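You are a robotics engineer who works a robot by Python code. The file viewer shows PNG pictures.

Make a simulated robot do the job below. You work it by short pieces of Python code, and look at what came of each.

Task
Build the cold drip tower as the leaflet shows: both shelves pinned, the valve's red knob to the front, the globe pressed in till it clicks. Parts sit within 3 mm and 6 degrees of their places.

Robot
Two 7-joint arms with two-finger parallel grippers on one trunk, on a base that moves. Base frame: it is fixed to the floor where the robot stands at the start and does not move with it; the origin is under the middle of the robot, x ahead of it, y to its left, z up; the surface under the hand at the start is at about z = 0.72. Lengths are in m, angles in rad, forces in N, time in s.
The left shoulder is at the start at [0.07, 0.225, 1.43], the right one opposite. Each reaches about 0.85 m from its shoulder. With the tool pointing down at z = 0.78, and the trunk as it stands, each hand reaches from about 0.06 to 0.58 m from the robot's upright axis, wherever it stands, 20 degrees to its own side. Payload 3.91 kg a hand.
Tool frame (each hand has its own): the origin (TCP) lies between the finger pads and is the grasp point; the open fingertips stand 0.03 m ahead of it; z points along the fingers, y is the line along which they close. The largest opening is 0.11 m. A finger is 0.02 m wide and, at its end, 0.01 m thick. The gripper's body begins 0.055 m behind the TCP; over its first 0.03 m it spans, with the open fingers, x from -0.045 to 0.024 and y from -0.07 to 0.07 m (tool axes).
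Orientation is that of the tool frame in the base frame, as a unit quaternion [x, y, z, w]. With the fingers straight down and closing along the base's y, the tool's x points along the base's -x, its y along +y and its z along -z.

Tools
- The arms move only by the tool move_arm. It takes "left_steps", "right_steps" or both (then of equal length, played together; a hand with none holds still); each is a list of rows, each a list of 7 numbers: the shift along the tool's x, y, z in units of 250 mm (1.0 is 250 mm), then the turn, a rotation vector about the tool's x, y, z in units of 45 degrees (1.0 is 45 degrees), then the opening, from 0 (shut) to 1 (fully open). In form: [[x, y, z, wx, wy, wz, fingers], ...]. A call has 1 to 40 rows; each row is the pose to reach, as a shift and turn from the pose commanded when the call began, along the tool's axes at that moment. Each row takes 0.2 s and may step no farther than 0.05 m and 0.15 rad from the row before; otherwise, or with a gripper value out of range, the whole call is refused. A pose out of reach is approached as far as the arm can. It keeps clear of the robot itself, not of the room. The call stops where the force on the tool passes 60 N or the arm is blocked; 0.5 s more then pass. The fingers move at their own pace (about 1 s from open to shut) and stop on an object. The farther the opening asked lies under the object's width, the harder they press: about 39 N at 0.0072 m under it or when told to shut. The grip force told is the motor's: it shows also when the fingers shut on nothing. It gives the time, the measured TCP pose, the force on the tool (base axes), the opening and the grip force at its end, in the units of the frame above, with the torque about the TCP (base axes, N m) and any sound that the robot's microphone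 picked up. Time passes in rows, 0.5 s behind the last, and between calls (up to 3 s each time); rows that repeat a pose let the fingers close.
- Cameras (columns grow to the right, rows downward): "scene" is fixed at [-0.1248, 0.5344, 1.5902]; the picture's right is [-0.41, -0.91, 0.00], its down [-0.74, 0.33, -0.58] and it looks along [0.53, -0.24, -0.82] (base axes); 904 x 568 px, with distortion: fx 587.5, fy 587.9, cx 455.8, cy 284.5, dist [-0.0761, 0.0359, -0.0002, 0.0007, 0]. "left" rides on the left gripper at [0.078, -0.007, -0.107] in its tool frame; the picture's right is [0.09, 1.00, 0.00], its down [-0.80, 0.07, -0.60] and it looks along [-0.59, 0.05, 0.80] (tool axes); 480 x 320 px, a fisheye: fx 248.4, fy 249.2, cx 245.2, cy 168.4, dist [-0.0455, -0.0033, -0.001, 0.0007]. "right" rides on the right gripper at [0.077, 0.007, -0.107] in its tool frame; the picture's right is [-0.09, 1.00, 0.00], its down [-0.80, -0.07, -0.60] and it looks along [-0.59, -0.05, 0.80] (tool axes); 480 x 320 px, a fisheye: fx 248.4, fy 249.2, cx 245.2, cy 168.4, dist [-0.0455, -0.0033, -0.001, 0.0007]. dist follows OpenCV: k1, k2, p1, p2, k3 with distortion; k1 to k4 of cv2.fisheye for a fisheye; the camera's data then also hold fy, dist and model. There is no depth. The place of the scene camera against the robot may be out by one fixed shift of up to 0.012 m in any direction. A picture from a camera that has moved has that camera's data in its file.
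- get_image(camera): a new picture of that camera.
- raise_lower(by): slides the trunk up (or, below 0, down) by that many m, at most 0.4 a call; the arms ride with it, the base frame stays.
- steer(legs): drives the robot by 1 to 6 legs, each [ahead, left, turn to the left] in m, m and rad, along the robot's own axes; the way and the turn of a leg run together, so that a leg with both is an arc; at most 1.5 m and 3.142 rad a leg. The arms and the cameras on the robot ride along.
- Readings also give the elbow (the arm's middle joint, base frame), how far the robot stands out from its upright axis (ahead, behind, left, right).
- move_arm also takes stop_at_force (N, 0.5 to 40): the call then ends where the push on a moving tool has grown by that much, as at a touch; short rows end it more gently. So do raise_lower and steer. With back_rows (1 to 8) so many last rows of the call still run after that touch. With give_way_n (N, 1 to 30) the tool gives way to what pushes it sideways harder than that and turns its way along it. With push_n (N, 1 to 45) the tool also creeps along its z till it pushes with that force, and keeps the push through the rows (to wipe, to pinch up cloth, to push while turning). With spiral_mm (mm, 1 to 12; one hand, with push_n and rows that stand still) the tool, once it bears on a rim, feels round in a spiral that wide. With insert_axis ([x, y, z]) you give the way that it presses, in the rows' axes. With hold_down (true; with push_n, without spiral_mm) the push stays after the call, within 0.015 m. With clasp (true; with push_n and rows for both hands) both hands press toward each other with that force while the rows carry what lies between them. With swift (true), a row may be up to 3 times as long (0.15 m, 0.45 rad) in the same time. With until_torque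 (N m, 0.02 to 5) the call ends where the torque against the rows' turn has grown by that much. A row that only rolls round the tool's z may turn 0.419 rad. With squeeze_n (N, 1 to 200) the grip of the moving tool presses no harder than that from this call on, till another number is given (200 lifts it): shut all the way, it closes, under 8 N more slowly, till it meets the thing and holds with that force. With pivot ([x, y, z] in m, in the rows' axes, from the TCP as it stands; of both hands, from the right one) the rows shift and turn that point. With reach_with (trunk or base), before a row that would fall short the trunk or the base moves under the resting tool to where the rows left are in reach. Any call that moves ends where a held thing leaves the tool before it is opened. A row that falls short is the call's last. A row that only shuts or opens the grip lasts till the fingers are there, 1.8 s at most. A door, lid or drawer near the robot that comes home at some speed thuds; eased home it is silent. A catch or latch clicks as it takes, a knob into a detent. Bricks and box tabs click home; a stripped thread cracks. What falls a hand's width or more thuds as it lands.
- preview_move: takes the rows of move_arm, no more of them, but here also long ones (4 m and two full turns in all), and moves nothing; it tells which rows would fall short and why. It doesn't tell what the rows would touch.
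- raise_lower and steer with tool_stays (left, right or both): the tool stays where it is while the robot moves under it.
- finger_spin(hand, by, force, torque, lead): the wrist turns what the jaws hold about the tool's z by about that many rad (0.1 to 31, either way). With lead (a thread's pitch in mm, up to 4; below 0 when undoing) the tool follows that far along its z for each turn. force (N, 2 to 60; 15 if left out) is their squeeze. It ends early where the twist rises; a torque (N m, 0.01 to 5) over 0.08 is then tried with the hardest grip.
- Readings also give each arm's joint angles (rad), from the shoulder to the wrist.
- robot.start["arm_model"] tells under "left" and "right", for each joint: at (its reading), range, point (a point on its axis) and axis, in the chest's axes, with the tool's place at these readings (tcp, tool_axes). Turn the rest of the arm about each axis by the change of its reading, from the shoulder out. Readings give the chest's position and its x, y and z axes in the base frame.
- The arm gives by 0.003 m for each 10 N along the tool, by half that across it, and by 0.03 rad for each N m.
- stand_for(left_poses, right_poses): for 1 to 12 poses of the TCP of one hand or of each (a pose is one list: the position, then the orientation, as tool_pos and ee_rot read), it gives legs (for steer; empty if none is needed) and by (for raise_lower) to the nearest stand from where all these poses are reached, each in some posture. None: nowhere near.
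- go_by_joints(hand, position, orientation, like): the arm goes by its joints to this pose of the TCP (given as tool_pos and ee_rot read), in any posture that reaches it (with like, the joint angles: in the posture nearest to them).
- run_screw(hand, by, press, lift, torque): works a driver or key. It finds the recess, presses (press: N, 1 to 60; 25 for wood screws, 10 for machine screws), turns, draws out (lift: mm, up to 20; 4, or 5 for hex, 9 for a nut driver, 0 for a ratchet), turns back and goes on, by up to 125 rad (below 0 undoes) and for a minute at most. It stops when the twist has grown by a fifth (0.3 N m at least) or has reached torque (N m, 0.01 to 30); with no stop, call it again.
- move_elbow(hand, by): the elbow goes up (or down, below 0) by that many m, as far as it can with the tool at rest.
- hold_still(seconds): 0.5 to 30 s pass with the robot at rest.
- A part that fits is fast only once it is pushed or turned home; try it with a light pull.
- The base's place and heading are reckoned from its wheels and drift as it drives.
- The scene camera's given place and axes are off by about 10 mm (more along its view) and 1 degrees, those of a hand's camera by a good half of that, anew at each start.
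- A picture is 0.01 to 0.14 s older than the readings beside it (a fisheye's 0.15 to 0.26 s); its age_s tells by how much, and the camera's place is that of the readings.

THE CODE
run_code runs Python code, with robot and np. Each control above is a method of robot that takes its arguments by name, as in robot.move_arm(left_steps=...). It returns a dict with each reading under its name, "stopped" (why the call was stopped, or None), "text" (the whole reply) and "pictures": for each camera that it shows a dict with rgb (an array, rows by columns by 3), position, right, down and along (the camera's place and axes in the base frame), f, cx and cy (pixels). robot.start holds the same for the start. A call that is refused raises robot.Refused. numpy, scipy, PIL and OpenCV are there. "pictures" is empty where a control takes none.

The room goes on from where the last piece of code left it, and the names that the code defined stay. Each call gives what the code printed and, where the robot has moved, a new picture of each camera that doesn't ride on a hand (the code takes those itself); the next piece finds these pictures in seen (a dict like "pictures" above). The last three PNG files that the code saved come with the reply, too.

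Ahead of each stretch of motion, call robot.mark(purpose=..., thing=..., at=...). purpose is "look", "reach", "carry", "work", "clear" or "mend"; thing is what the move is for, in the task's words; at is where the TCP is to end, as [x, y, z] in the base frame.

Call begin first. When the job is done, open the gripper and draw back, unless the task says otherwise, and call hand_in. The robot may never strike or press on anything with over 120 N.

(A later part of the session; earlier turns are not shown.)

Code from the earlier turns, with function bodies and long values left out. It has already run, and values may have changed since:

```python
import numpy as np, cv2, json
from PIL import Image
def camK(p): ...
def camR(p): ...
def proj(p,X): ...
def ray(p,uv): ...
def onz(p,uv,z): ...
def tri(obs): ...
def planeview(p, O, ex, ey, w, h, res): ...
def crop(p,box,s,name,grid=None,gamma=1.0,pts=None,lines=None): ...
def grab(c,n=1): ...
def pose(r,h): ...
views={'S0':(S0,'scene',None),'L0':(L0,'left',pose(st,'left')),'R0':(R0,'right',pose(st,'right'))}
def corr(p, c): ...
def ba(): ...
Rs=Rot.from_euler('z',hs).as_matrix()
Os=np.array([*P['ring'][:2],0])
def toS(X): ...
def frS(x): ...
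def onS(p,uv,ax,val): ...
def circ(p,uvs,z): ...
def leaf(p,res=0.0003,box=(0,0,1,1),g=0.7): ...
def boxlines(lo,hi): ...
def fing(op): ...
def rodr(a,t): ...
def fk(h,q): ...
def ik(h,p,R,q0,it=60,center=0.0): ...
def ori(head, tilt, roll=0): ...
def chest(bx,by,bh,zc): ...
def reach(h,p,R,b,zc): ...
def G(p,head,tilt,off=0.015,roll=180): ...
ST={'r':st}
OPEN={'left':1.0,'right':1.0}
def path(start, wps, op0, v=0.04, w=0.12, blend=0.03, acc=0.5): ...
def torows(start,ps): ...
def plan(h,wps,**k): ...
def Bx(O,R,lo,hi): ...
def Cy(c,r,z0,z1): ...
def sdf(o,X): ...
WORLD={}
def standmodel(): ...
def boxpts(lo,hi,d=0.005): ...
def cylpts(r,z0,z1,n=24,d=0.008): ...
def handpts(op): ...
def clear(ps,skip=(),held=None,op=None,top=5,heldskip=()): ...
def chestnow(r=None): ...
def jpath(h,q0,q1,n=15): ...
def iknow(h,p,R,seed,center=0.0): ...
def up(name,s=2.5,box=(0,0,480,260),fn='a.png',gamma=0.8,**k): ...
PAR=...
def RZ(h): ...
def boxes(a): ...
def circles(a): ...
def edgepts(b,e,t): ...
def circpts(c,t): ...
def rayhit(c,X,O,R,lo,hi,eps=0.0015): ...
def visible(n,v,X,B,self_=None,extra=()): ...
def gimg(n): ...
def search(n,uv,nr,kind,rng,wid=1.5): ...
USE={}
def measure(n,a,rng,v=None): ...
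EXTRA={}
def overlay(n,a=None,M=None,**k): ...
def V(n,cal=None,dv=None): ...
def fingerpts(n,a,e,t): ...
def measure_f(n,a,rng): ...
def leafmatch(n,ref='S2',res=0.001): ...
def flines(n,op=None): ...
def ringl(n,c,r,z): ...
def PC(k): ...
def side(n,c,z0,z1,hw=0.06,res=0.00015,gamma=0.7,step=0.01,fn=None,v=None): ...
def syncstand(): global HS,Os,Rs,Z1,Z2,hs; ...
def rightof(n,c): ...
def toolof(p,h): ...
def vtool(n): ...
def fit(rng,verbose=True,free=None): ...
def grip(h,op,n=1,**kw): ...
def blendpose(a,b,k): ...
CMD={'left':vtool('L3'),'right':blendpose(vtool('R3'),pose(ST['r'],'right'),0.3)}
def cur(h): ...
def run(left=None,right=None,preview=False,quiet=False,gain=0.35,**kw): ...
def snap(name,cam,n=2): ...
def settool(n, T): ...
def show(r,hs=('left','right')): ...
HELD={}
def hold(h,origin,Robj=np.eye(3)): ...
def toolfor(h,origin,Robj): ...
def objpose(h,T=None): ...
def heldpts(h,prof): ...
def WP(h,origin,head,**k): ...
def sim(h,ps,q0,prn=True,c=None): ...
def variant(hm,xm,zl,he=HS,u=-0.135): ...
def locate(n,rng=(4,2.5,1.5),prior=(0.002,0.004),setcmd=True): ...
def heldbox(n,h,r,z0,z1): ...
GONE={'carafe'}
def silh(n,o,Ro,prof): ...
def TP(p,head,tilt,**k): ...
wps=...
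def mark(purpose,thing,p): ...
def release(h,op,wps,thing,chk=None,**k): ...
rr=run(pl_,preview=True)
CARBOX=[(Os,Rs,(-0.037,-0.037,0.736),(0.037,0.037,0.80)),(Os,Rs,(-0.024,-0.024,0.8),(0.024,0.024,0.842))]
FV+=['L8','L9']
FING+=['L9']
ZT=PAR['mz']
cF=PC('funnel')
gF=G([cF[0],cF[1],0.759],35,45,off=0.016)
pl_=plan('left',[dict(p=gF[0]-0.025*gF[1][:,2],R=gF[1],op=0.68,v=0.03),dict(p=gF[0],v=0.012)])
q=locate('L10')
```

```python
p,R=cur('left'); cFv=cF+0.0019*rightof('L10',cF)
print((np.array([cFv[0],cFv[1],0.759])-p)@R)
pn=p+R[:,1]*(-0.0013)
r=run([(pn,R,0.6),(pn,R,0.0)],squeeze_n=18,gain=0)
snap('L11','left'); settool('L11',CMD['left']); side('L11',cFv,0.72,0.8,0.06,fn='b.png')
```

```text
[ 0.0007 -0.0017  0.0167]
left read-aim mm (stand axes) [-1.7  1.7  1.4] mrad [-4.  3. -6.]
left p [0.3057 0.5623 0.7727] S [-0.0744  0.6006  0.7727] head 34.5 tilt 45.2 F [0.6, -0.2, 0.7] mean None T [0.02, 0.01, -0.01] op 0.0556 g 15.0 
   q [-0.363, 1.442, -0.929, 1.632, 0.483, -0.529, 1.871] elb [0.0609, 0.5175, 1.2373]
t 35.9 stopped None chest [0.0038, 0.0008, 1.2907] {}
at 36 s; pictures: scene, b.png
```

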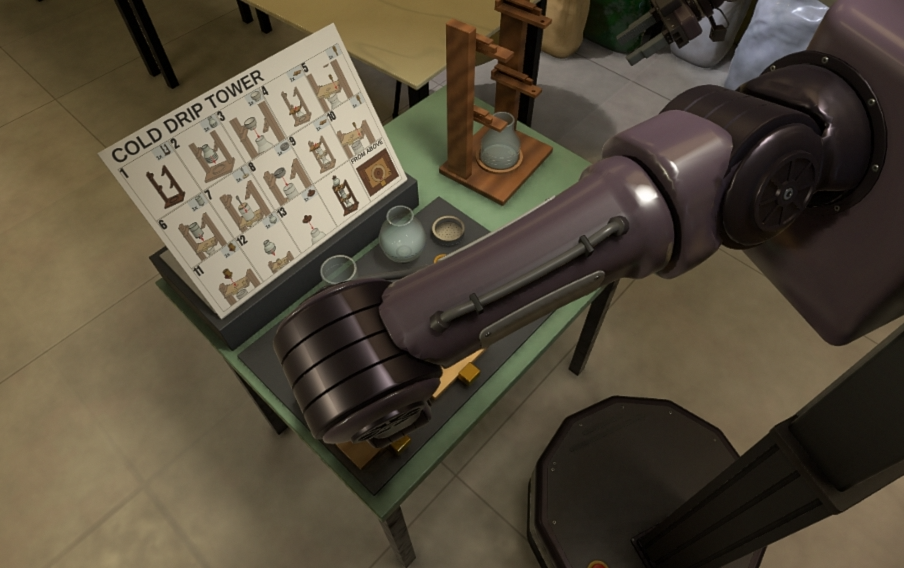

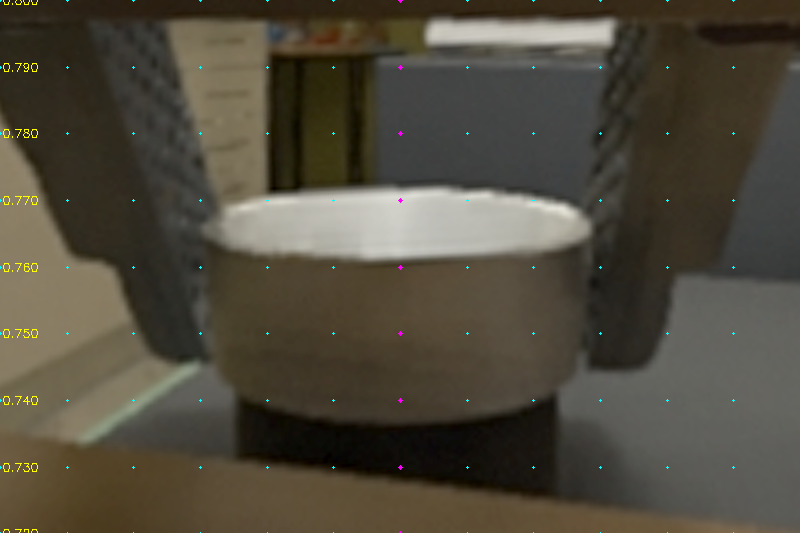

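```python
hold('left',[cFv[0],cFv[1],0.766],RZ(np.radians(35))); HELD['left'][0][1]=0.0002; print(HELD['left'][0])
profF=[(0.019,-0.04,-0.02),(0.029,-0.02,0)]
GONE|={'funnel'}; WORLD['fholder']=[Cy(cF,0.024,ZT,0.745)]; WORLD.pop('funnel',None)
o0=objpose('left')[0]
wps=[WP('left',o0+[0,0,0.03],35,v=0.015,b=0.008),WP('left',o0+[0.005,-0.02,0.11],30,b=0.05),WP('left',[0.39,0.44,0.915],10,b=0.06),WP('left',[0.49,0.18,0.915],-8,b=0.1),WP('left',frS([-0.11,0,0.895]),21)]
full=plan('left',wps+[WP('left',frS([-0.07,0,0.89]),HS),WP('left',frS([0,0,0.886]),HS,b=0),WP('left',frS([0,0,0.86]),HS)])
o=sim('left',full,ST['r']['left_joint angles']); clear(full,held=heldpts('left',profF),op=0.056,top=8,heldskip=['fholder','carafe']); rr=run(full,preview=True)
if 'every row' in rr['text']:
    mark('carry','funnel',full[-1][0]); r=run(plan('left',wps)); snap('L12','left'); snap('R12','right'); snap('S12','scene')
    USE['L12']=USE['L8']; EXTRA['L12']=CARBOX+[heldbox('L12','left',0.03,-0.042,0.002)]; q=locate('L12')
    up('L12',box=(0,0,480,230),s=2.8,pts=q); o,Ro=objpose('left'); print(toS(o)); side('L12',o,o[2]-0.06,o[2]+0.02,0.05,fn='b.png')
```

```text
[-0.0042  0.0002  0.0117]
1 [-0.36  1.47 -0.92  1.66  0.45 -0.54  1.9 ] 0.0 [0.065 0.52  1.245]
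5 [-0.39  1.87 -0.96  2.    0.51 -0.58  1.98] 0.0 [0.107 0.514 1.354]
9 [-0.36  1.82 -0.68  2.19  0.29 -0.58  1.72] 0.0 [0.105 0.517 1.343]
13 [-0.14  1.12 -0.49  2.17 -0.17 -0.82  1.26] 0.0001 [0.067 0.489 1.151]
17 [ 0.4   0.59 -1.09  1.87  0.36 -1.24  0.92] 0.0001 [0.179 0.376 1.057]
21 [ 0.7   0.13 -1.21  1.22  0.55 -1.4   1.06] 0.0 [0.268 0.245 1.066]
24 [ 0.69  0.06 -1.08  0.99  0.45 -1.21  1.06] 0.0 [0.269 0.225 1.066]
clear: fing/carafe 5@23, fing/rail1 5@23, fing/fholder 11@0, held/table 13@0, held/rail1 20@21, body/rail1 21@23, held/sh1 22@0, body/sh1 25@0
24 rows: every row is in reach
left read-aim mm (stand axes) [-3.2  3.5  2.1] mrad [ 1.  5. -3.]
left p [0.5537 0.0184 0.9024] S [-0.1244  0.0049  0.9024] head 20.9 tilt 45.3 F [0.7, 0.4, -0.1] mean None T [0.0, 0.01, -0.02] op 0.0556 g 15.2 
   q [0.702, 0.264, -1.374, 1.515, 0.536, -1.482, 1.119] elb [0.2626, 0.2816, 1.069]
t 41.1 stopped None chest [0.0067, -0.0009, 1.2907] {}
L12 pts 209 med 0.18 shift mm (stand axes) [-1.7  0.4  1.1] mrad [ 1.9  3.4 -0.5] vis-read [ 0.2 -1.3 -0.1]
[-0.113   0.0021  0.897 ]
at 41 s; pictures: scene, a.png, b.png
```

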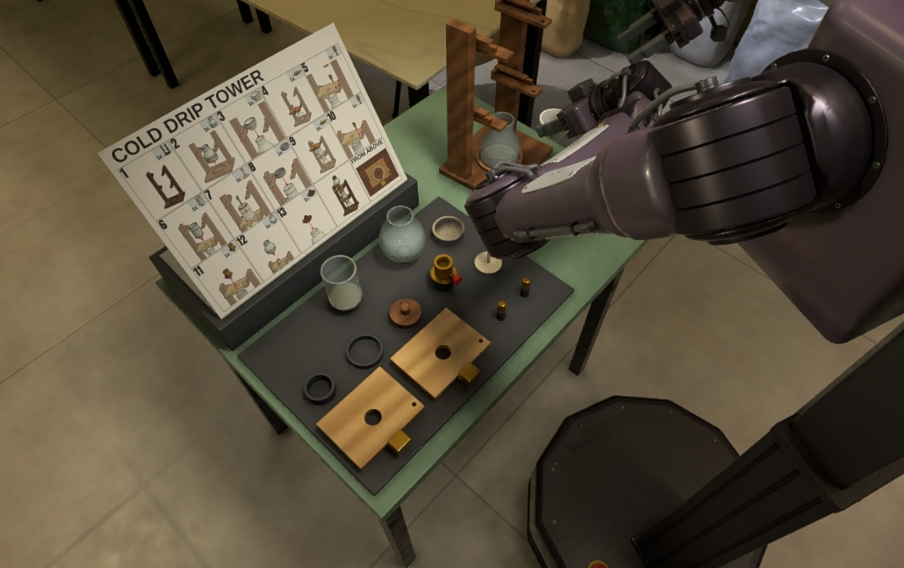

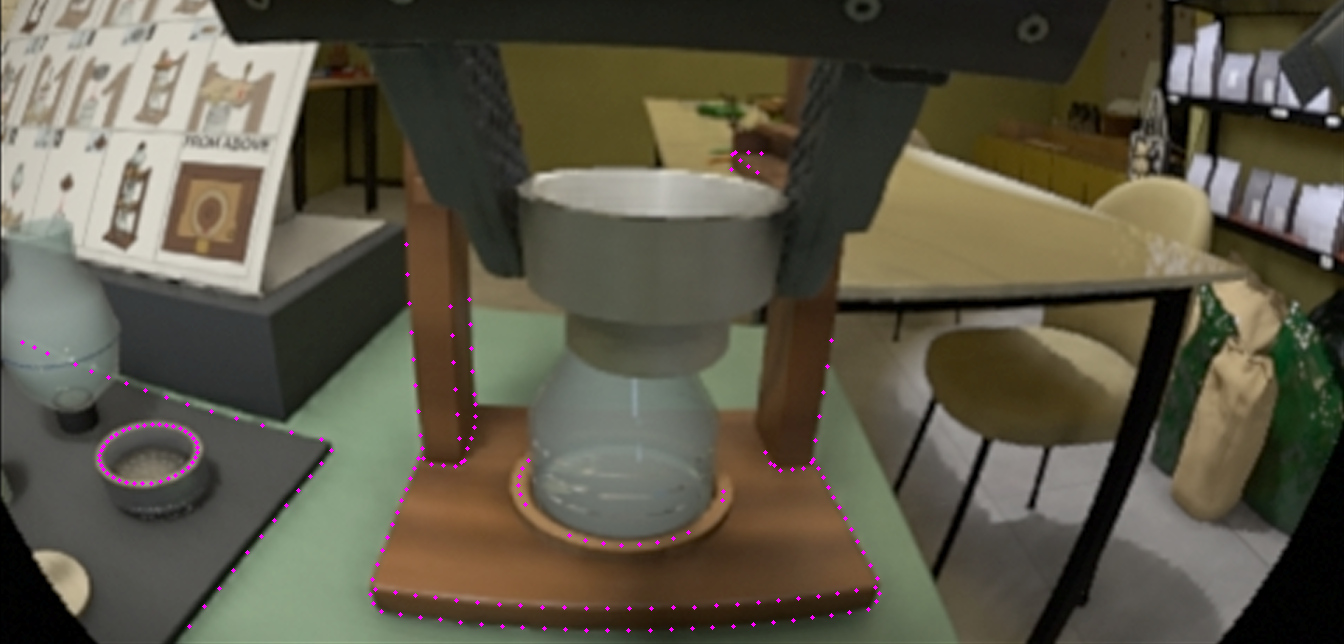

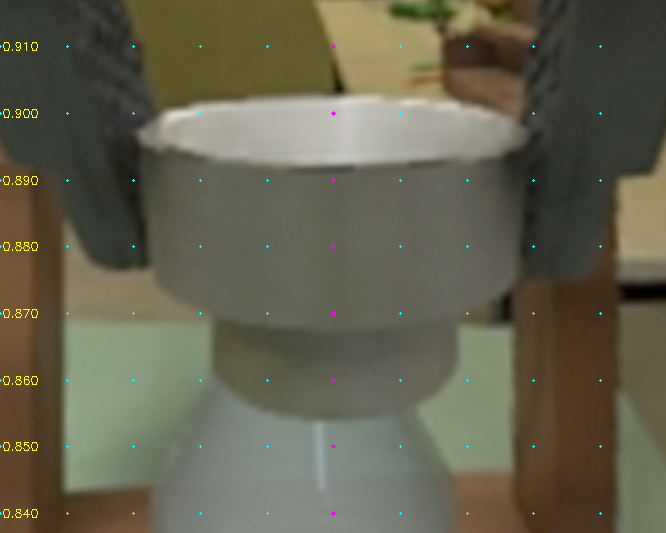

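```python
profF=[(0.0185,-0.036,-0.019),(0.0285,-0.019,0)]; PF_=[(0.0285,0),(0.0275,-0.019),(0.0183,-0.035)]
pl_=plan('left',[WP('left',frS([-0.075,0,0.888]),HS,v=0.02,b=0.01),WP('left',frS([0,0,0.8825]),HS,v=0.018)],w=0.07); clear(pl_,held=heldpts('left',profF),op=0.056,top=6)
r=run(pl_); snap('L13','left'); snap('R13','right'); snap('S13','scene')
USE['L13']=USE['L8']; EXTRA['L13']=CARBOX+[heldbox('L13','left',0.03,-0.042,0.002)]; q=locate('L13')
o,Ro=objpose('left'); print(toS(o),Ro[:,2]@Rs)
side('L13',Os,0.80,0.90,0.06,fn='a.png')
def locR(n):
    USE[n]=USE['R5']; p,R=cur('left'); EXTRA[n]=CARBOX+[(p,R,(-0.05,-0.075,-0.3),(0.1,0.075,0.035))]; locate(n)
locR('R13')
up('R13',box=(230,60,320,150),s=9,lines=silh('R13',o,Ro,PF_)+silh('R13',Os,Rs,[(0.0229,0.8405)]),fn='b.png')
crop(views['S13'][0],(475,85,535,145),13,'c.png',lines=silh('S13',o,Ro,PF_[:1]),gamma=0.8)
```

```text
clear: fing/rail1 5@7, held/carafe 6@7, fing/carafe 19@7, held/rail1 20@5, body/rail2 31@7, fing/posts 34@7
left read-aim mm (stand axes) [-1.2 -0.3  0.2] mrad [-1. -9. -3.]
left p [0.654  0.0685 0.888 ] S [-0.0124 -0.0005  0.888 ] head 29.2 tilt 44.5 F [-0.2, 0.2, 0.0] mean None T [0.01, -0.02, 0.02] op 0.0556 g 15.0 
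   q [0.716, 0.127, -1.114, 1.121, 0.422, -1.297, 1.096] elb [0.2759, 0.2445, 1.0709]
t 43.7 stopped None chest [0.0071, -0.0008, 1.2907] {}
L13 pts 207 med 0.27 shift mm (stand axes) [-0.2 -0.4 -1.6] mrad [ 0.5 -2.4 -0.5] vis-read [ 0.7 -0.  -1.9]
[-0.0005 -0.0004  0.8809] [-0.006   0.0003  1.    ]
R13 pts 177 med 0.17 shift mm (stand axes) [-1.3 -0.3  1.6] mrad [-1.2  0.9  0. ] vis-read [-2.8  0.4  1. ]
at 44 s; pictures: scene, a.png, b.png, c.png
```

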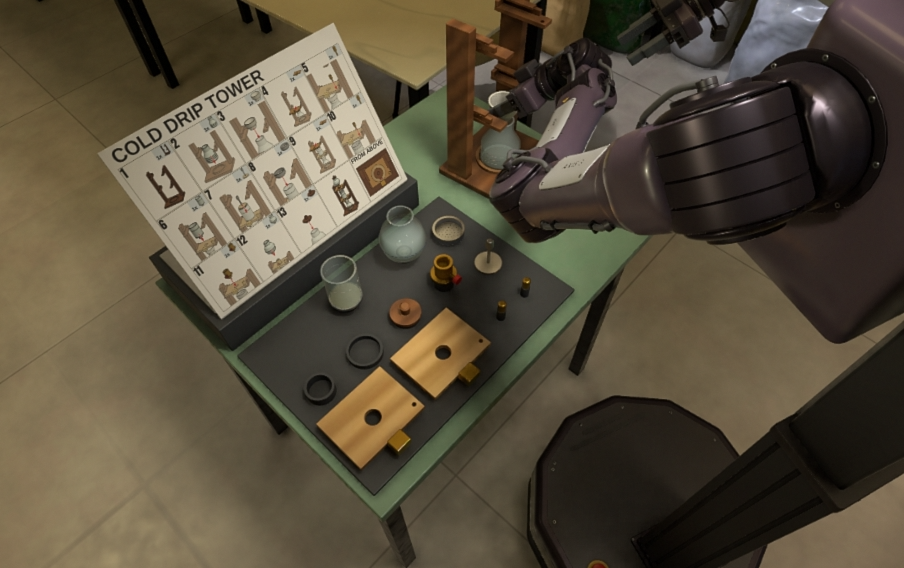

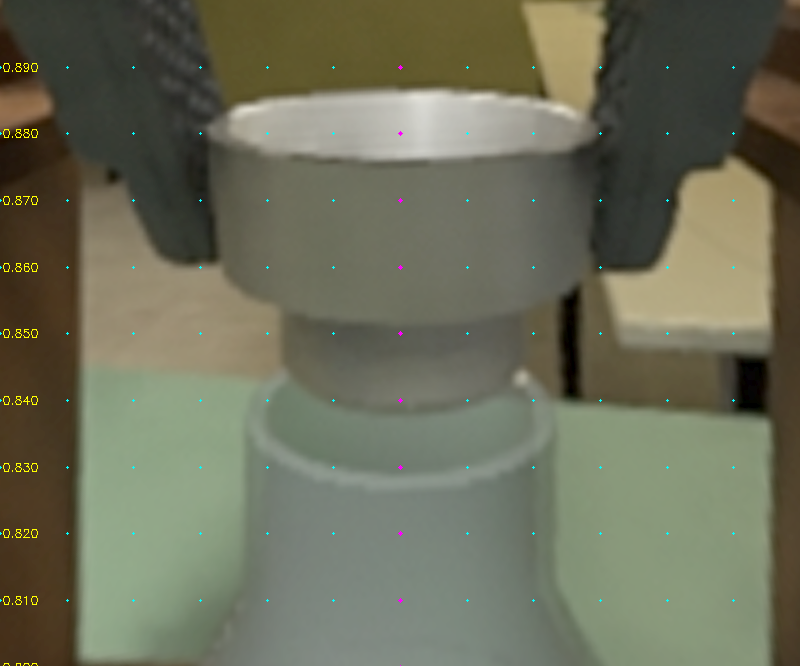

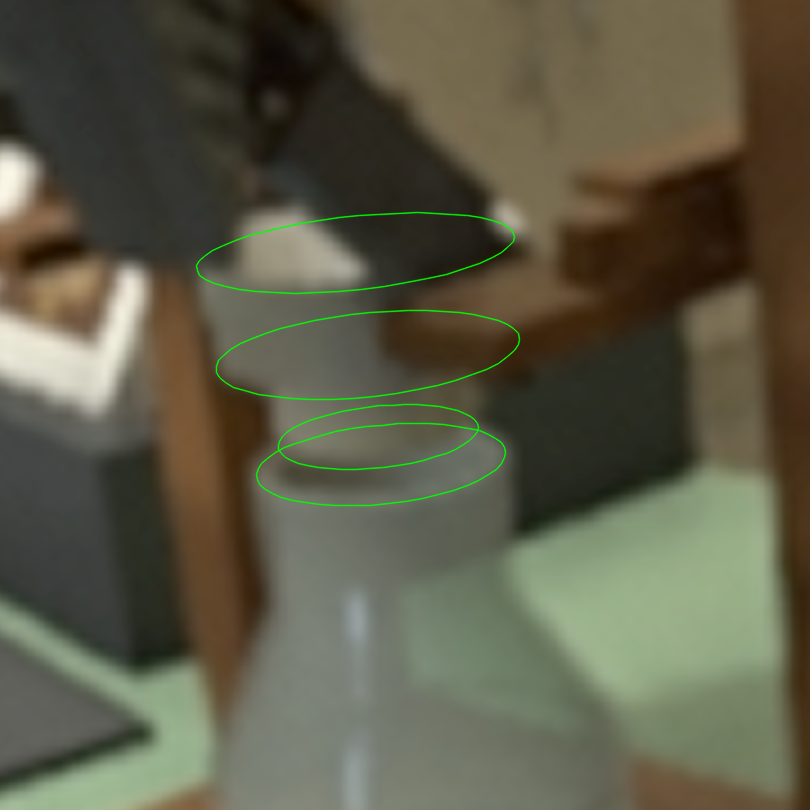

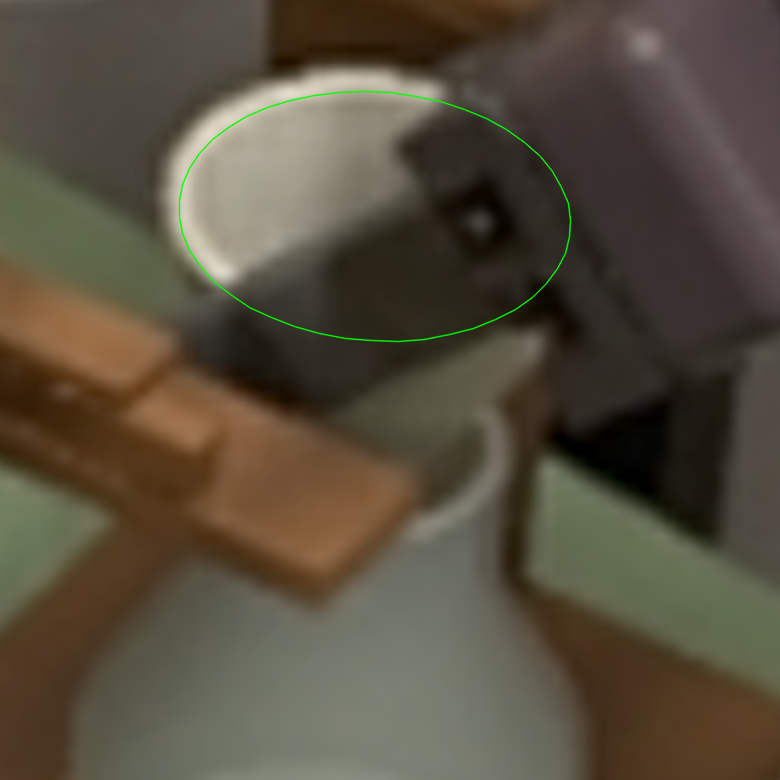

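```python
o,Ro=objpose('left'); z0=ST['r']['left_tool_pos'][2]
pl_=plan('left',[WP('left',frS([-0.0007,0.0,0.874]),HS,v=0.005,b=0),WP('left',frS([-0.0007,0.0,0.852]),HS,v=0.004)])
r=run(pl_,stop_at_force=3.5); print('sank',z0-r['left_tool_pos'][2])
snap('L14','left'); USE['L14']=USE['L8']; EXTRA['L14']=CARBOX+[heldbox('L14','left',0.03,-0.042,0.002)]; q=locate('L14'); print(toS(objpose('left')[0]))
side('L14',Os,0.80,0.90,0.06,fn='a.png'); side('L8',Os,0.72,0.90,0.1,res=0.0002,fn='b.png')
```

```text
left read-aim mm (stand axes) [1.1 1.  6.2] mrad [-5.  1. -4.]
left p [0.6547 0.0704 0.8635] S [-0.0109  0.0008  0.8635] head 28.9 tilt 45.1 F [-0.5, -0.6, 0.7] mean None T [-0.01, -0.01, -0.03] op 0.0554 g 15.4 
   q [0.696, 0.099, -1.103, 1.047, 0.417, -1.234, 1.11] elb [0.2701, 0.2372, 1.0633]
t 45.8 stopped stopped in row 7 (left hand): the force on the tool changed by as much as was asked; the commanded pose now lies on the row's line, as far along as the tool got chest [0.0068, -0.0009, 1.2907] {'stopped in row 7 (left hand)': "the force on the tool changed by as much as was asked; the commanded pose now lies on the row's line, as far along as the tool got"}
sank 0.024499999999999966
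L14 pts 156 med 0.24 shift mm (stand axes) [ 0.6 -0.1  0.8] mrad [1.5 3.4 1.6] vis-read [ 0.7 -0.1  1. ]
[0.001  0.0008 0.8591]
at 46 s; pictures: scene, a.png, b.png
```

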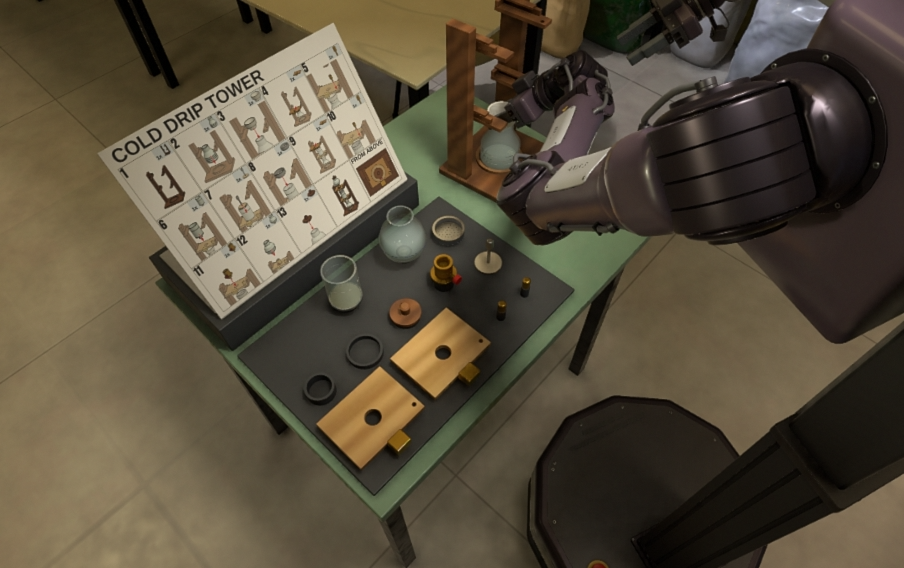

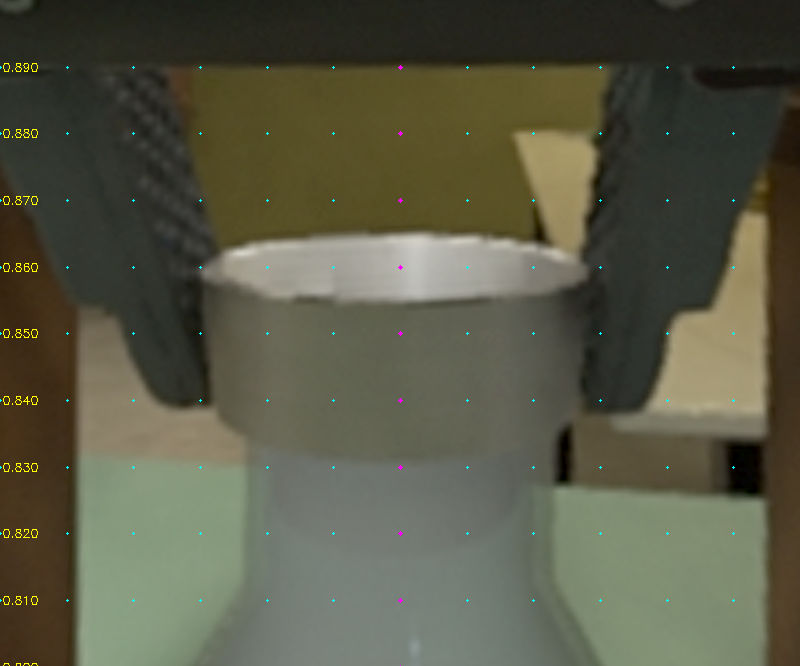

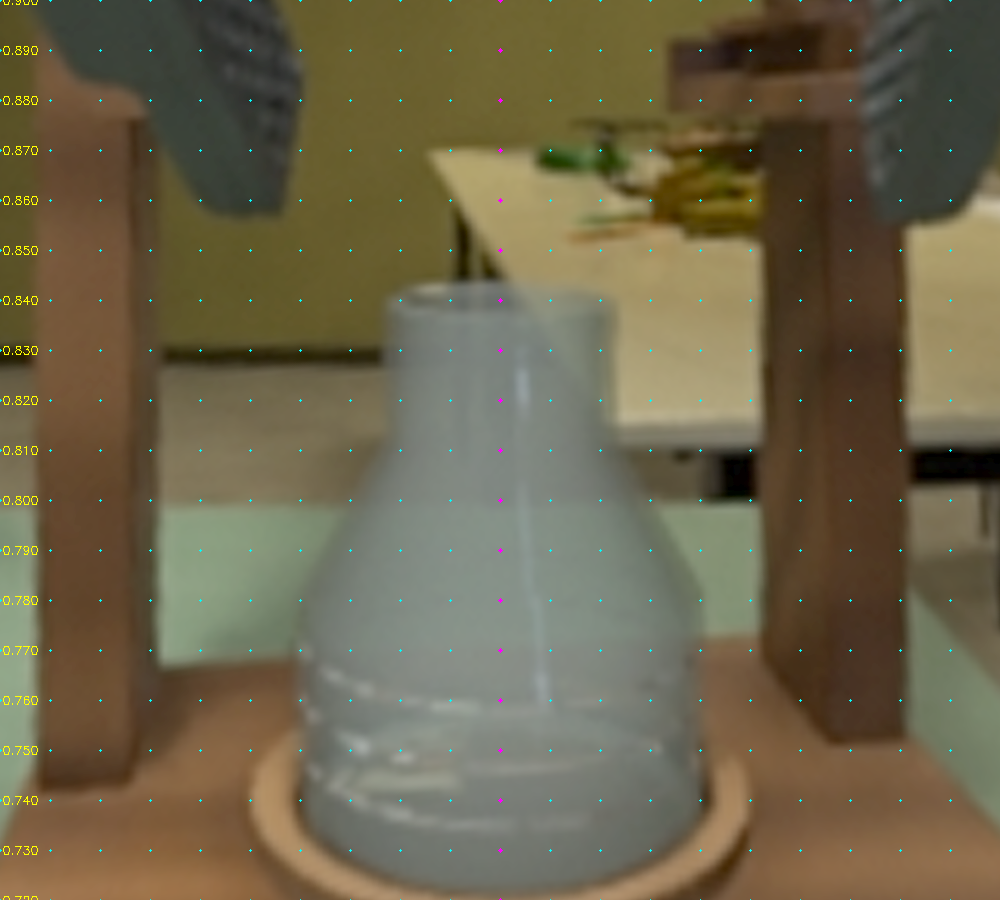

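```python
WORLD['funnel']=[Cy(Os,0.0285,0.84,0.86)]; CARBOX=CARBOX[:2]+[(Os,Rs,(-0.03,-0.03,0.838),(0.03,0.03,0.862))]
Sv=V('S0')
def shf(i): return np.array([PAR['s%dx'%i],PAR['s%dy'%i],0]),RZ(PAR['s%dh'%i])
for i,c in ((1,[(399.5,428.5),(410.5,438.6),(397.5,451.5),(386.5,441.0)]),(2,[(469.5,361.7),(479.8,370.8),(468.5,382),(458.2,372.6)])):
    O,R=shf(i)
    for z in (0.75,0.755,0.76): print(i,z,((onz(Sv,c,z)-O)@R)[:,:2].round(4).tolist())
up('R3',box=(380,40,470,130),s=10,fn='a.png',gamma=0.7)
```

```text
1 0.75 [[-0.0434, -0.0148], [-0.0665, -0.0148], [-0.0664, 0.012], [-0.0431, 0.0119]]
1 0.755 [[-0.0451, -0.0137], [-0.068, -0.0138], [-0.0679, 0.0129], [-0.0448, 0.0128]]
1 0.76 [[-0.0467, -0.0126], [-0.0695, -0.0127], [-0.0694, 0.0138], [-0.0464, 0.0137]]
2 0.75 [[-0.0439, -0.016], [-0.0666, -0.015], [-0.0663, 0.0116], [-0.0435, 0.0105]]
2 0.755 [[-0.0455, -0.014], [-0.0681, -0.013], [-0.0678, 0.0134], [-0.0452, 0.0123]]
2 0.76 [[-0.0471, -0.012], [-0.0696, -0.011], [-0.0693, 0.0152], [-0.0468, 0.0141]]
at 46 s; pictures: a.png
```

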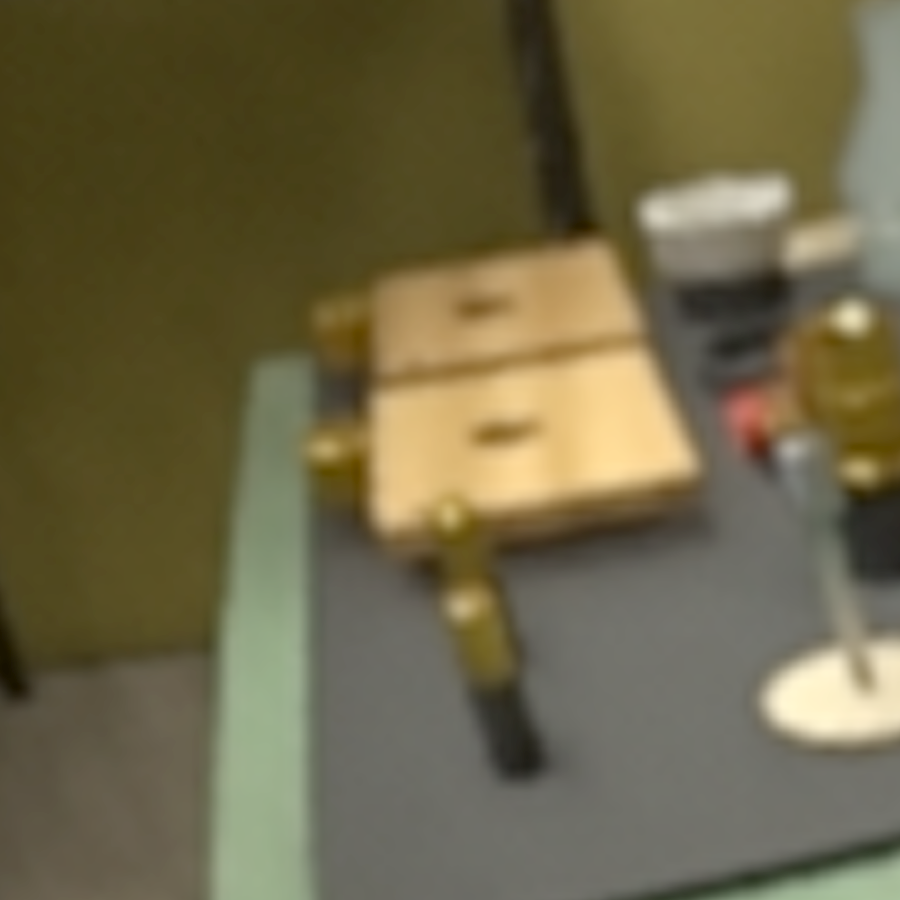

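```python
def shelfworld(i):
    O,R=shf(i); WORLD['sh%d'%i]=[Bx(O,R,(-0.0453,-0.0662,0.7396),(0.0552,0.0662,0.7496)),Bx(O,R,(-0.068,-0.013,0.734),(-0.045,0.013,0.756))]
shelfworld(1); shelfworld(2)
def gshelf(i,tilt=55):
    O,R=shf(i); t=np.radians(tilt)
    return G(O+R@[-0.0483-0.01*np.sin(t),0,0.7385],np.degrees(PAR['s%dh'%i]),tilt,off=0.03)
gS=gshelf(1); clear([(*gS,0.4)]); print(gS[0])
p0,R0_=cur('left')
w1=[dict(p=p0+Rs@[-0.055,-0.0005,0.012],R=R0_,v=0.02),TP(frS([-0.125,0.01,0.895]),20,46)]
w2=[TP([0.45,0.2,0.915],-5,50,b=0.1,op=0.5),TP([0.24,0.42,0.87],15,55,b=0.08,op=0.45),dict(p=gS[0]-0.06*gS[1][:,2],R=gS[1])]
OPEN['left']=0.56; pl_=plan('left',w1+w2); o=sim('left',pl_,ST['r']['left_joint angles']); clear(pl_,top=7); rr=run(pl_,preview=True); OPEN['left']=0
if 'every row' in rr['text']:
    r=release('left',0.56,w1,'funnel'); snap('L15','left')
    mark('reach','lower shelf',gS[0]); r=run(plan('left',w2)); snap('L16','left'); up('L15',box=(0,0,480,230),s=2.5); up('L16',box=(0,0,480,230),s=2.5,fn='b.png')
```

```text
clear: fing/sh1 3@0, fing/table 7@0, fing/sh2 55@0, body/sh1 64@0, body/table 68@0
[0.1652 0.4814 0.7631]
1 [ 0.69  0.11 -1.12  1.08  0.43 -1.26  1.11] 0.0 [0.269 0.235 1.065]
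5 [ 0.64  0.31 -1.32  1.55  0.54 -1.43  1.05] 0.0 [0.25  0.295 1.06 ]
9 [-0.09  0.67 -0.54  2.11 -0.02 -1.11  0.85] 0.0 [0.067 0.401 1.051]
13 [-0.8   0.84  0.08  2.31 -0.2  -0.82  1.03] 0.0 [-0.057  0.446  1.14 ]
17 [-1.12  0.29  0.56  2.27 -0.45 -0.54  0.79] 0.0 [-0.177  0.316  1.153]
21 [-1.12 -0.02  0.76  2.04 -0.56 -0.27  0.57] 0.0001 [-0.192  0.228  1.149]
22 [-1.12 -0.03  0.76  2.01 -0.56 -0.25  0.56] 0.0002 [-0.192  0.225  1.149]
clear: fing/funnel 2@0, fing/rail1 2@0, fing/carafe 8@0, body/rail1 32@0, fing/posts 35@0, fing/sh1 39@20, body/posts 53@0
22 rows: every row is in reach
left read-aim mm (stand axes) [-2.  -0.8 -1.9] mrad [3. 1. 5.]
left p [0.5493 0.0209 0.8931] S [-0.127   0.0092  0.8931] head 20.4 tilt 46.1 F [-0.6, -0.2, 0.7] mean None T [0.01, -0.01, -0.02] op 0.0616 g 0.0 
   q [0.67, 0.267, -1.368, 1.513, 0.581, -1.459, 1.065] elb [0.2562, 0.2826, 1.0637]
t 48.1 stopped None chest [0.0066, -0.0009, 1.2907] {}
left read-aim mm (stand axes) [-0.9  0.3 -1.4] mrad [ 2. -3. -1.]
left p [0.1326 0.4679 0.8108] S [-0.2715  0.603   0.8108] head 23.0 tilt 54.8 F [0.6, -0.1, 0.3] mean None T [-0.03, 0.03, 0.0] op 0.0494 g 0.0 
   q [-1.012, -0.154, 0.871, 2.011, -0.681, -0.295, 0.454] elb [-0.1777, 0.1946, 1.1178]
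t 52.7 stopped None chest [0.0027, -0.0001, 1.2899] {}
at 53 s; pictures: scene, a.png, b.png
```

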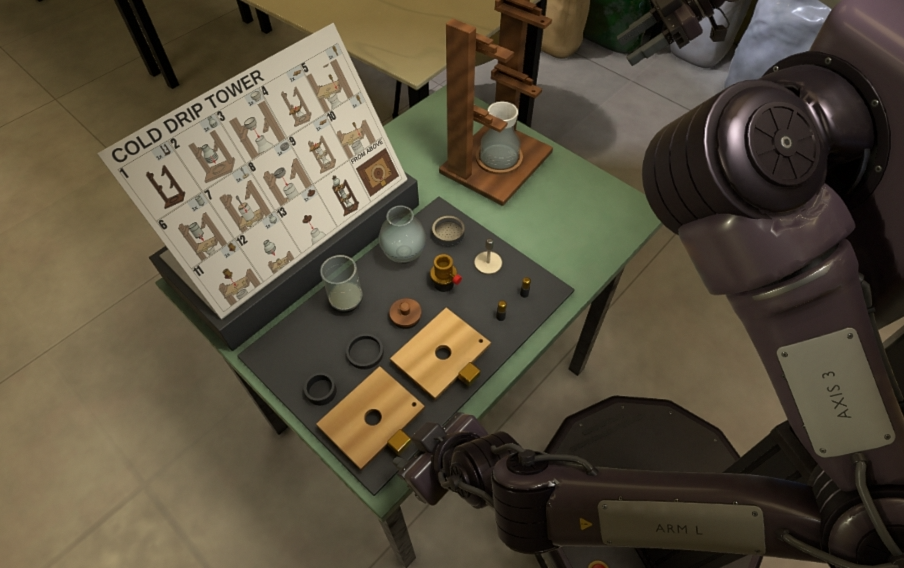

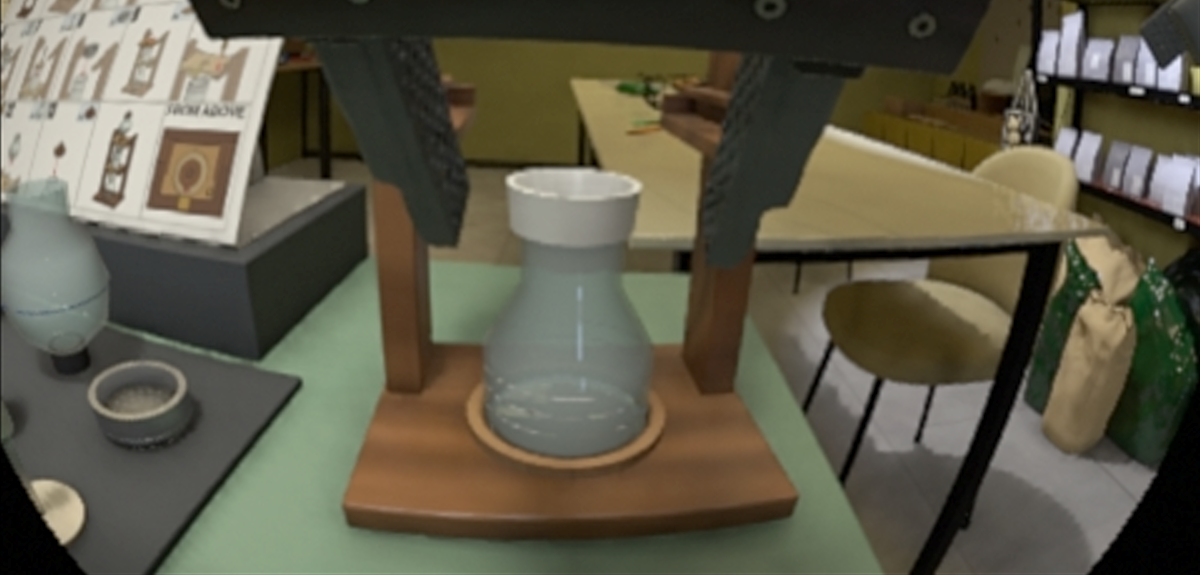

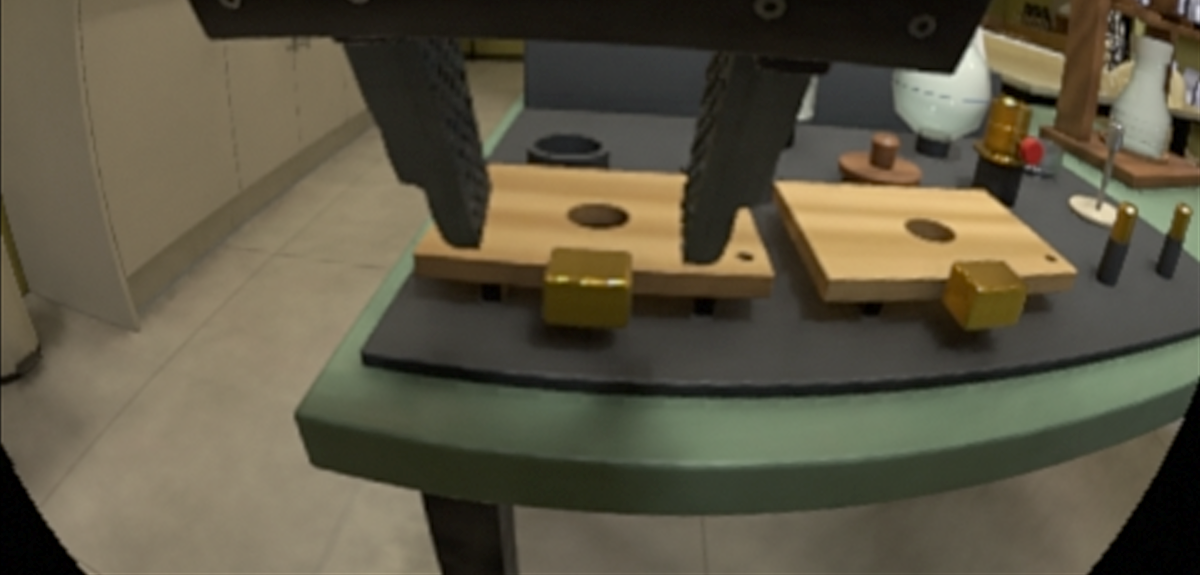

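```python
STAND={'base','postL','postR','rail1L','rail1R','rail2L','rail2R','ring','hole1','hole2'}
def hbox(i): O,R=shf(i); return (O,R,(-0.069,-0.0145,0.733),(-0.044,0.0145,0.758))
USE['L16']=GONE|STAND|{'cyl','globe','valve','sieve','lid'}; EXTRA['L16']=[hbox(1),hbox(2)]; q=locate('L16',rng=(5,3,2))
USE['L15']=USE['L8']|GONE; EXTRA['L15']=CARBOX; locate('L15',setcmd=False)
FV+=['L12','L15','L16']; M=fit(2.0); syncstand(); CMD['left']=vtool('L16')
def front(n,O,R,u,z0,z1,hw,res=0.00012,fn=None,gamma=0.7,step=0.005,v0=0):
    a=planeview(V(n),np.array(O)+R@[u,v0+hw,z1],-R[:,1],-R[:,2],int(2*hw/res),int((z1-z0)/res),res); a=np.ascontiguousarray((255*(a/255.)**gamma).astype(np.uint8))
    for z in np.arange(np.ceil(z0/step)*step,z1,step):
        y=int(round((z1-z)/res)); cv2.putText(a,'%.3f'%z,(2,y+4),0,0.4,(255,255,0),1)
        for x in np.arange(np.ceil((v0-hw)/step)*step,v0+hw,step):
            X=int(round((v0+hw-x)/res)); cv2.circle(a,(X,y),2 if abs(x)<1e-6 else 1,(255,0,255) if abs(x)<1e-6 else (0,255,255),-1)
            if z+step>=z1 and abs(x/0.01-round(x/0.01))<1e-3: cv2.putText(a,'%d'%round(x*1000),(X-8,12),0,0.4,(255,255,0),1)
    if fn: Image.fromarray(a).save(fn)
    return a
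O,R=shf(1)
Image.fromarray(np.vstack([front('L16',O,R,-0.0453,0.72,0.765,0.075),front('L16',O,R,-0.068,0.72,0.765,0.075)])).save('a.png')
up('L16',box=(0,0,480,230),s=2.8,pts=overlay('L16'),fn='b.png')
Image.fromarray(np.vstack([front('R2',Os,Rs,-0.018,0.87,0.915,0.085,res=0.00013),front('L8',Os,Rs,-0.018,0.87,0.915,0.085,res=0.00013),front('L15',Os,Rs,-0.018,0.87,0.915,0.085,res=0.00013)])).save('c.png')
```

```text
L16 pts 224 med 0.32 shift mm (stand axes) [ 0.6  0.2 -0.2] mrad [ 2.3 -0.   3.8] vis-read [1.4 0.1 0.6]
L15 pts 226 med 0.17 shift mm (stand axes) [-1.   0.3 -1.2] mrad [1.7 0.9 2. ] vis-read [ 0.2  1.  -0.3]
647.208509040192 {'S0': (915, 0.12), 'L0': (417, 0.16), 'R0': (291, 0.11), 'L1': (387, 0.11), 'R1': (162, 0.09), 'R2': (340, 0.21), 'R3': (399, 0.22), 'L2': (44, 0.31), 'L3': (9, 0.1), 'L5': (132, 0.22), 'L8': (202, 0.17), 'L9': (189, 0.18), 'L12': (206, 0.16), 'L15': (220, 0.16), 'L16': (225, 0.21)}
{'L01l': 0.0, 'L0-1l': -0.1, 'L01t': 0.1, 'L0-1t': -0.2, 'R01l': 0.0, 'R0-1l': -0.1, 'R01t': -0.4, 'R0-1t': 0.0, 'L11l': -0.1, 'L1-1l': 0.0, 'L11t': 0.4, 'L1-1t': -0.1, 'R11l': -0.0, 'R1-1l': -0.0, 'R11t': -0.5, 'R1-1t': 0.2, 'R21l': -0.1, 'R2-1l': 0.1, 'R21t': -0.4, 'R2-1t': 0.3, 'R31l': 0.8, 'R3-1l': -0.8, 'R31t': 0.7, 'R3-1t': 0.1, 'L21l': -0.1, 'L2-1l': -0.0, 'L21t': -0.1, 'L2-1t': -0.0, 'L31l': 0.8, 'L3-1l': 0.0, 'L31t': -0.2, 'L3-1t': -0.1, 'L91l': -0.1, 'L9-1l': 0.3, 'L91t': -0.3, 'L9-1t': 0.3}
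{'scene': array([-0.0054,  0.003 , -0.0007, -0.0112,  0.0093,  0.0049]), 'left': array([-0.0011,  0.0008, -0.0035,  0.0044, -0.0006,  0.0121]), 'right': array([-0.0018, -0.0002,  0.0045, -0.004 ,  0.0029,  0.0195])}
{'zt': 0.7231, 'mx': 0.3782, 'my': 0.3894, 'mh': 0.3982, 'mw': 0.245, 'md': 0.1674, 'mz': 0.7265, 'sx': 0.6643, 'sy': 0.0753, 'sh': 0.5112, 'bu0': -0.0742, 'bu1': 0.0839, 'bw': 0.0974, 'bz': 0.7362, 'rro': 0.0494, 'rri': 0.0414, 'rz': 0.7445, 'pu0': 0.0191, 'pu1': 0.0645, 'pv0': 0.0748, 'pv1': 0.0937, 'pz': 1.0629, 'ru0': -0.04, 'ru1': 0.0626, 'rv0': 0.0485, 'rv1': 0.074, 'z1': 0.884, 'z2': 1.0287, 'rth': 0.0069, 'hu': -0.0297, 'hv': -0.057, 'hr': 0.0033, 's1x': 0.2331, 's1y': 0.5103, 's1h': 0.399, 's2x': 0.2905, 's2y': 0.3689, 's2h': 0.3983, 'sw': 0.0662, 'su0': -0.0453, 'su1': 0.055, 'sz': 0.7501, 'sth': 0.01, 'shr': 0.013, 'spu': -0.031, 'spv': -0.0571, 'spr': 0.0029, 'carafex': 0.4034, 'carafey': 0.5893, 'carafez': 0.8303, 'carafer': 0.0212, 'funnelx': 0.3162, 'funnely': 0.5694, 'funnelz': 0.7681, 'funnelr': 0.0271, 'cylx': 0.4579, 'cyly': 0.4773, 'cylz': 0.829, 'cylr': 0.0272, 'globex': 0.5118, 'globey': 0.3483, 'globez': 0.8419, 'glober': 0.0212, 'sievex': 0.5247, 'sievey': 0.2538, 'sievez': 0.7502, 'siever': 0.0276, 'discx': 0.4336, 'discy': 0.2152, 'discz': 0.7332, 'discr': 0.0253, 'lidx': 0.3898, 'lidy': 0.3944, 'lidz': 0.7456, 'lidr': 0.0268, 'valvex': 0.4261, 'valvey': 0.3075, 'valvez': 0.7943, 'valver': 0.0163, 'fw': 0.01, 'fz': 0.0292, 'fo': 0.0009}
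L0 [-1.2  0.5  1.  -0.2  0.1 -1.7] vis-cam [ 1.1 -1.1 -0.5] read-cam [ 0.7 -1.8 -0.5]
R0 [ 0.3  0.2 -0.7  1.1  0.4 -0.4] vis-cam [-0.3  0.4  0.6] read-cam [ 0.5 -0.1  1.1]
L1 [ 0.6  0.6  1.  -1.6  1.  -3.8] vis-cam [ 1.1  0.8 -0.3] read-cam [-0.4 -0.3 -0.4]
R1 [ 0.6  0.7 -0.6 -0.5  1.2 -0.5] vis-cam [0.3 0.8 0.9] read-cam [-0.2 -0.6  2.3]
R2 [ 1.5 -0.3  0.1 -0.6  0.5  0.4] vis-cam [-0.9  1.3 -0.2] read-cam [0.6 0.3 0. ]
R3 [ 0.3  0.4 -0.9 -0.4 -0.5  1.2] vis-cam [-0.5 -0.8  0.5] read-cam [-0.7  1.3  0.1]
L2 [ 0.2 -0.6  0.4  0.  -0.4  0.8] vis-cam [ 0.3  0.3 -0.6] read-cam [ 0.7 -0.3  0.1]
L3 [ 0.4 -0.2 -0.2  0.2  0.1  0.5] vis-cam [-0.4  0.2 -0.3] read-cam [-0.8  1.3 -0.4]
L5 [ 1.  -0.2 -0.7  1.1  1.1  0.6] vis-cam [-1.   0.8 -0.5] read-cam [-1.1  2.   0.6]
L8 [-0.5 -1.5  0.6  0.5  0.4 -1.9] vis-cam [ 0.8 -0.3 -1.5] read-cam [ 0.5 -1.  -1.4]
L9 [ 0.5  0.9 -0.9 -0.9 -2.7  3.8] vis-cam [-0.7 -0.3  1.1] read-cam [-1.6  0.2  0.3]
L12 [-1.3 -0.3 -0.6  1.1 -0.4  0.3] vis-cam [-0.  -1.6 -0.3] read-cam [-0.5 -1.3 -0. ]
L15 [-0.3  0.2 -0.  -0.2 -0.8  1.6] vis-cam [ 0.2 -0.3  0.3] read-cam [ 0.5 -1.5  0.9]
L16 [-0.4  0.5 -0.4  0.2  0.9 -0. ] vis-cam [-0.1 -0.3  0.6] read-cam [-1.7 -1.7 -0.2]
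at 53 s; pictures: a.png, b.png, c.png
```

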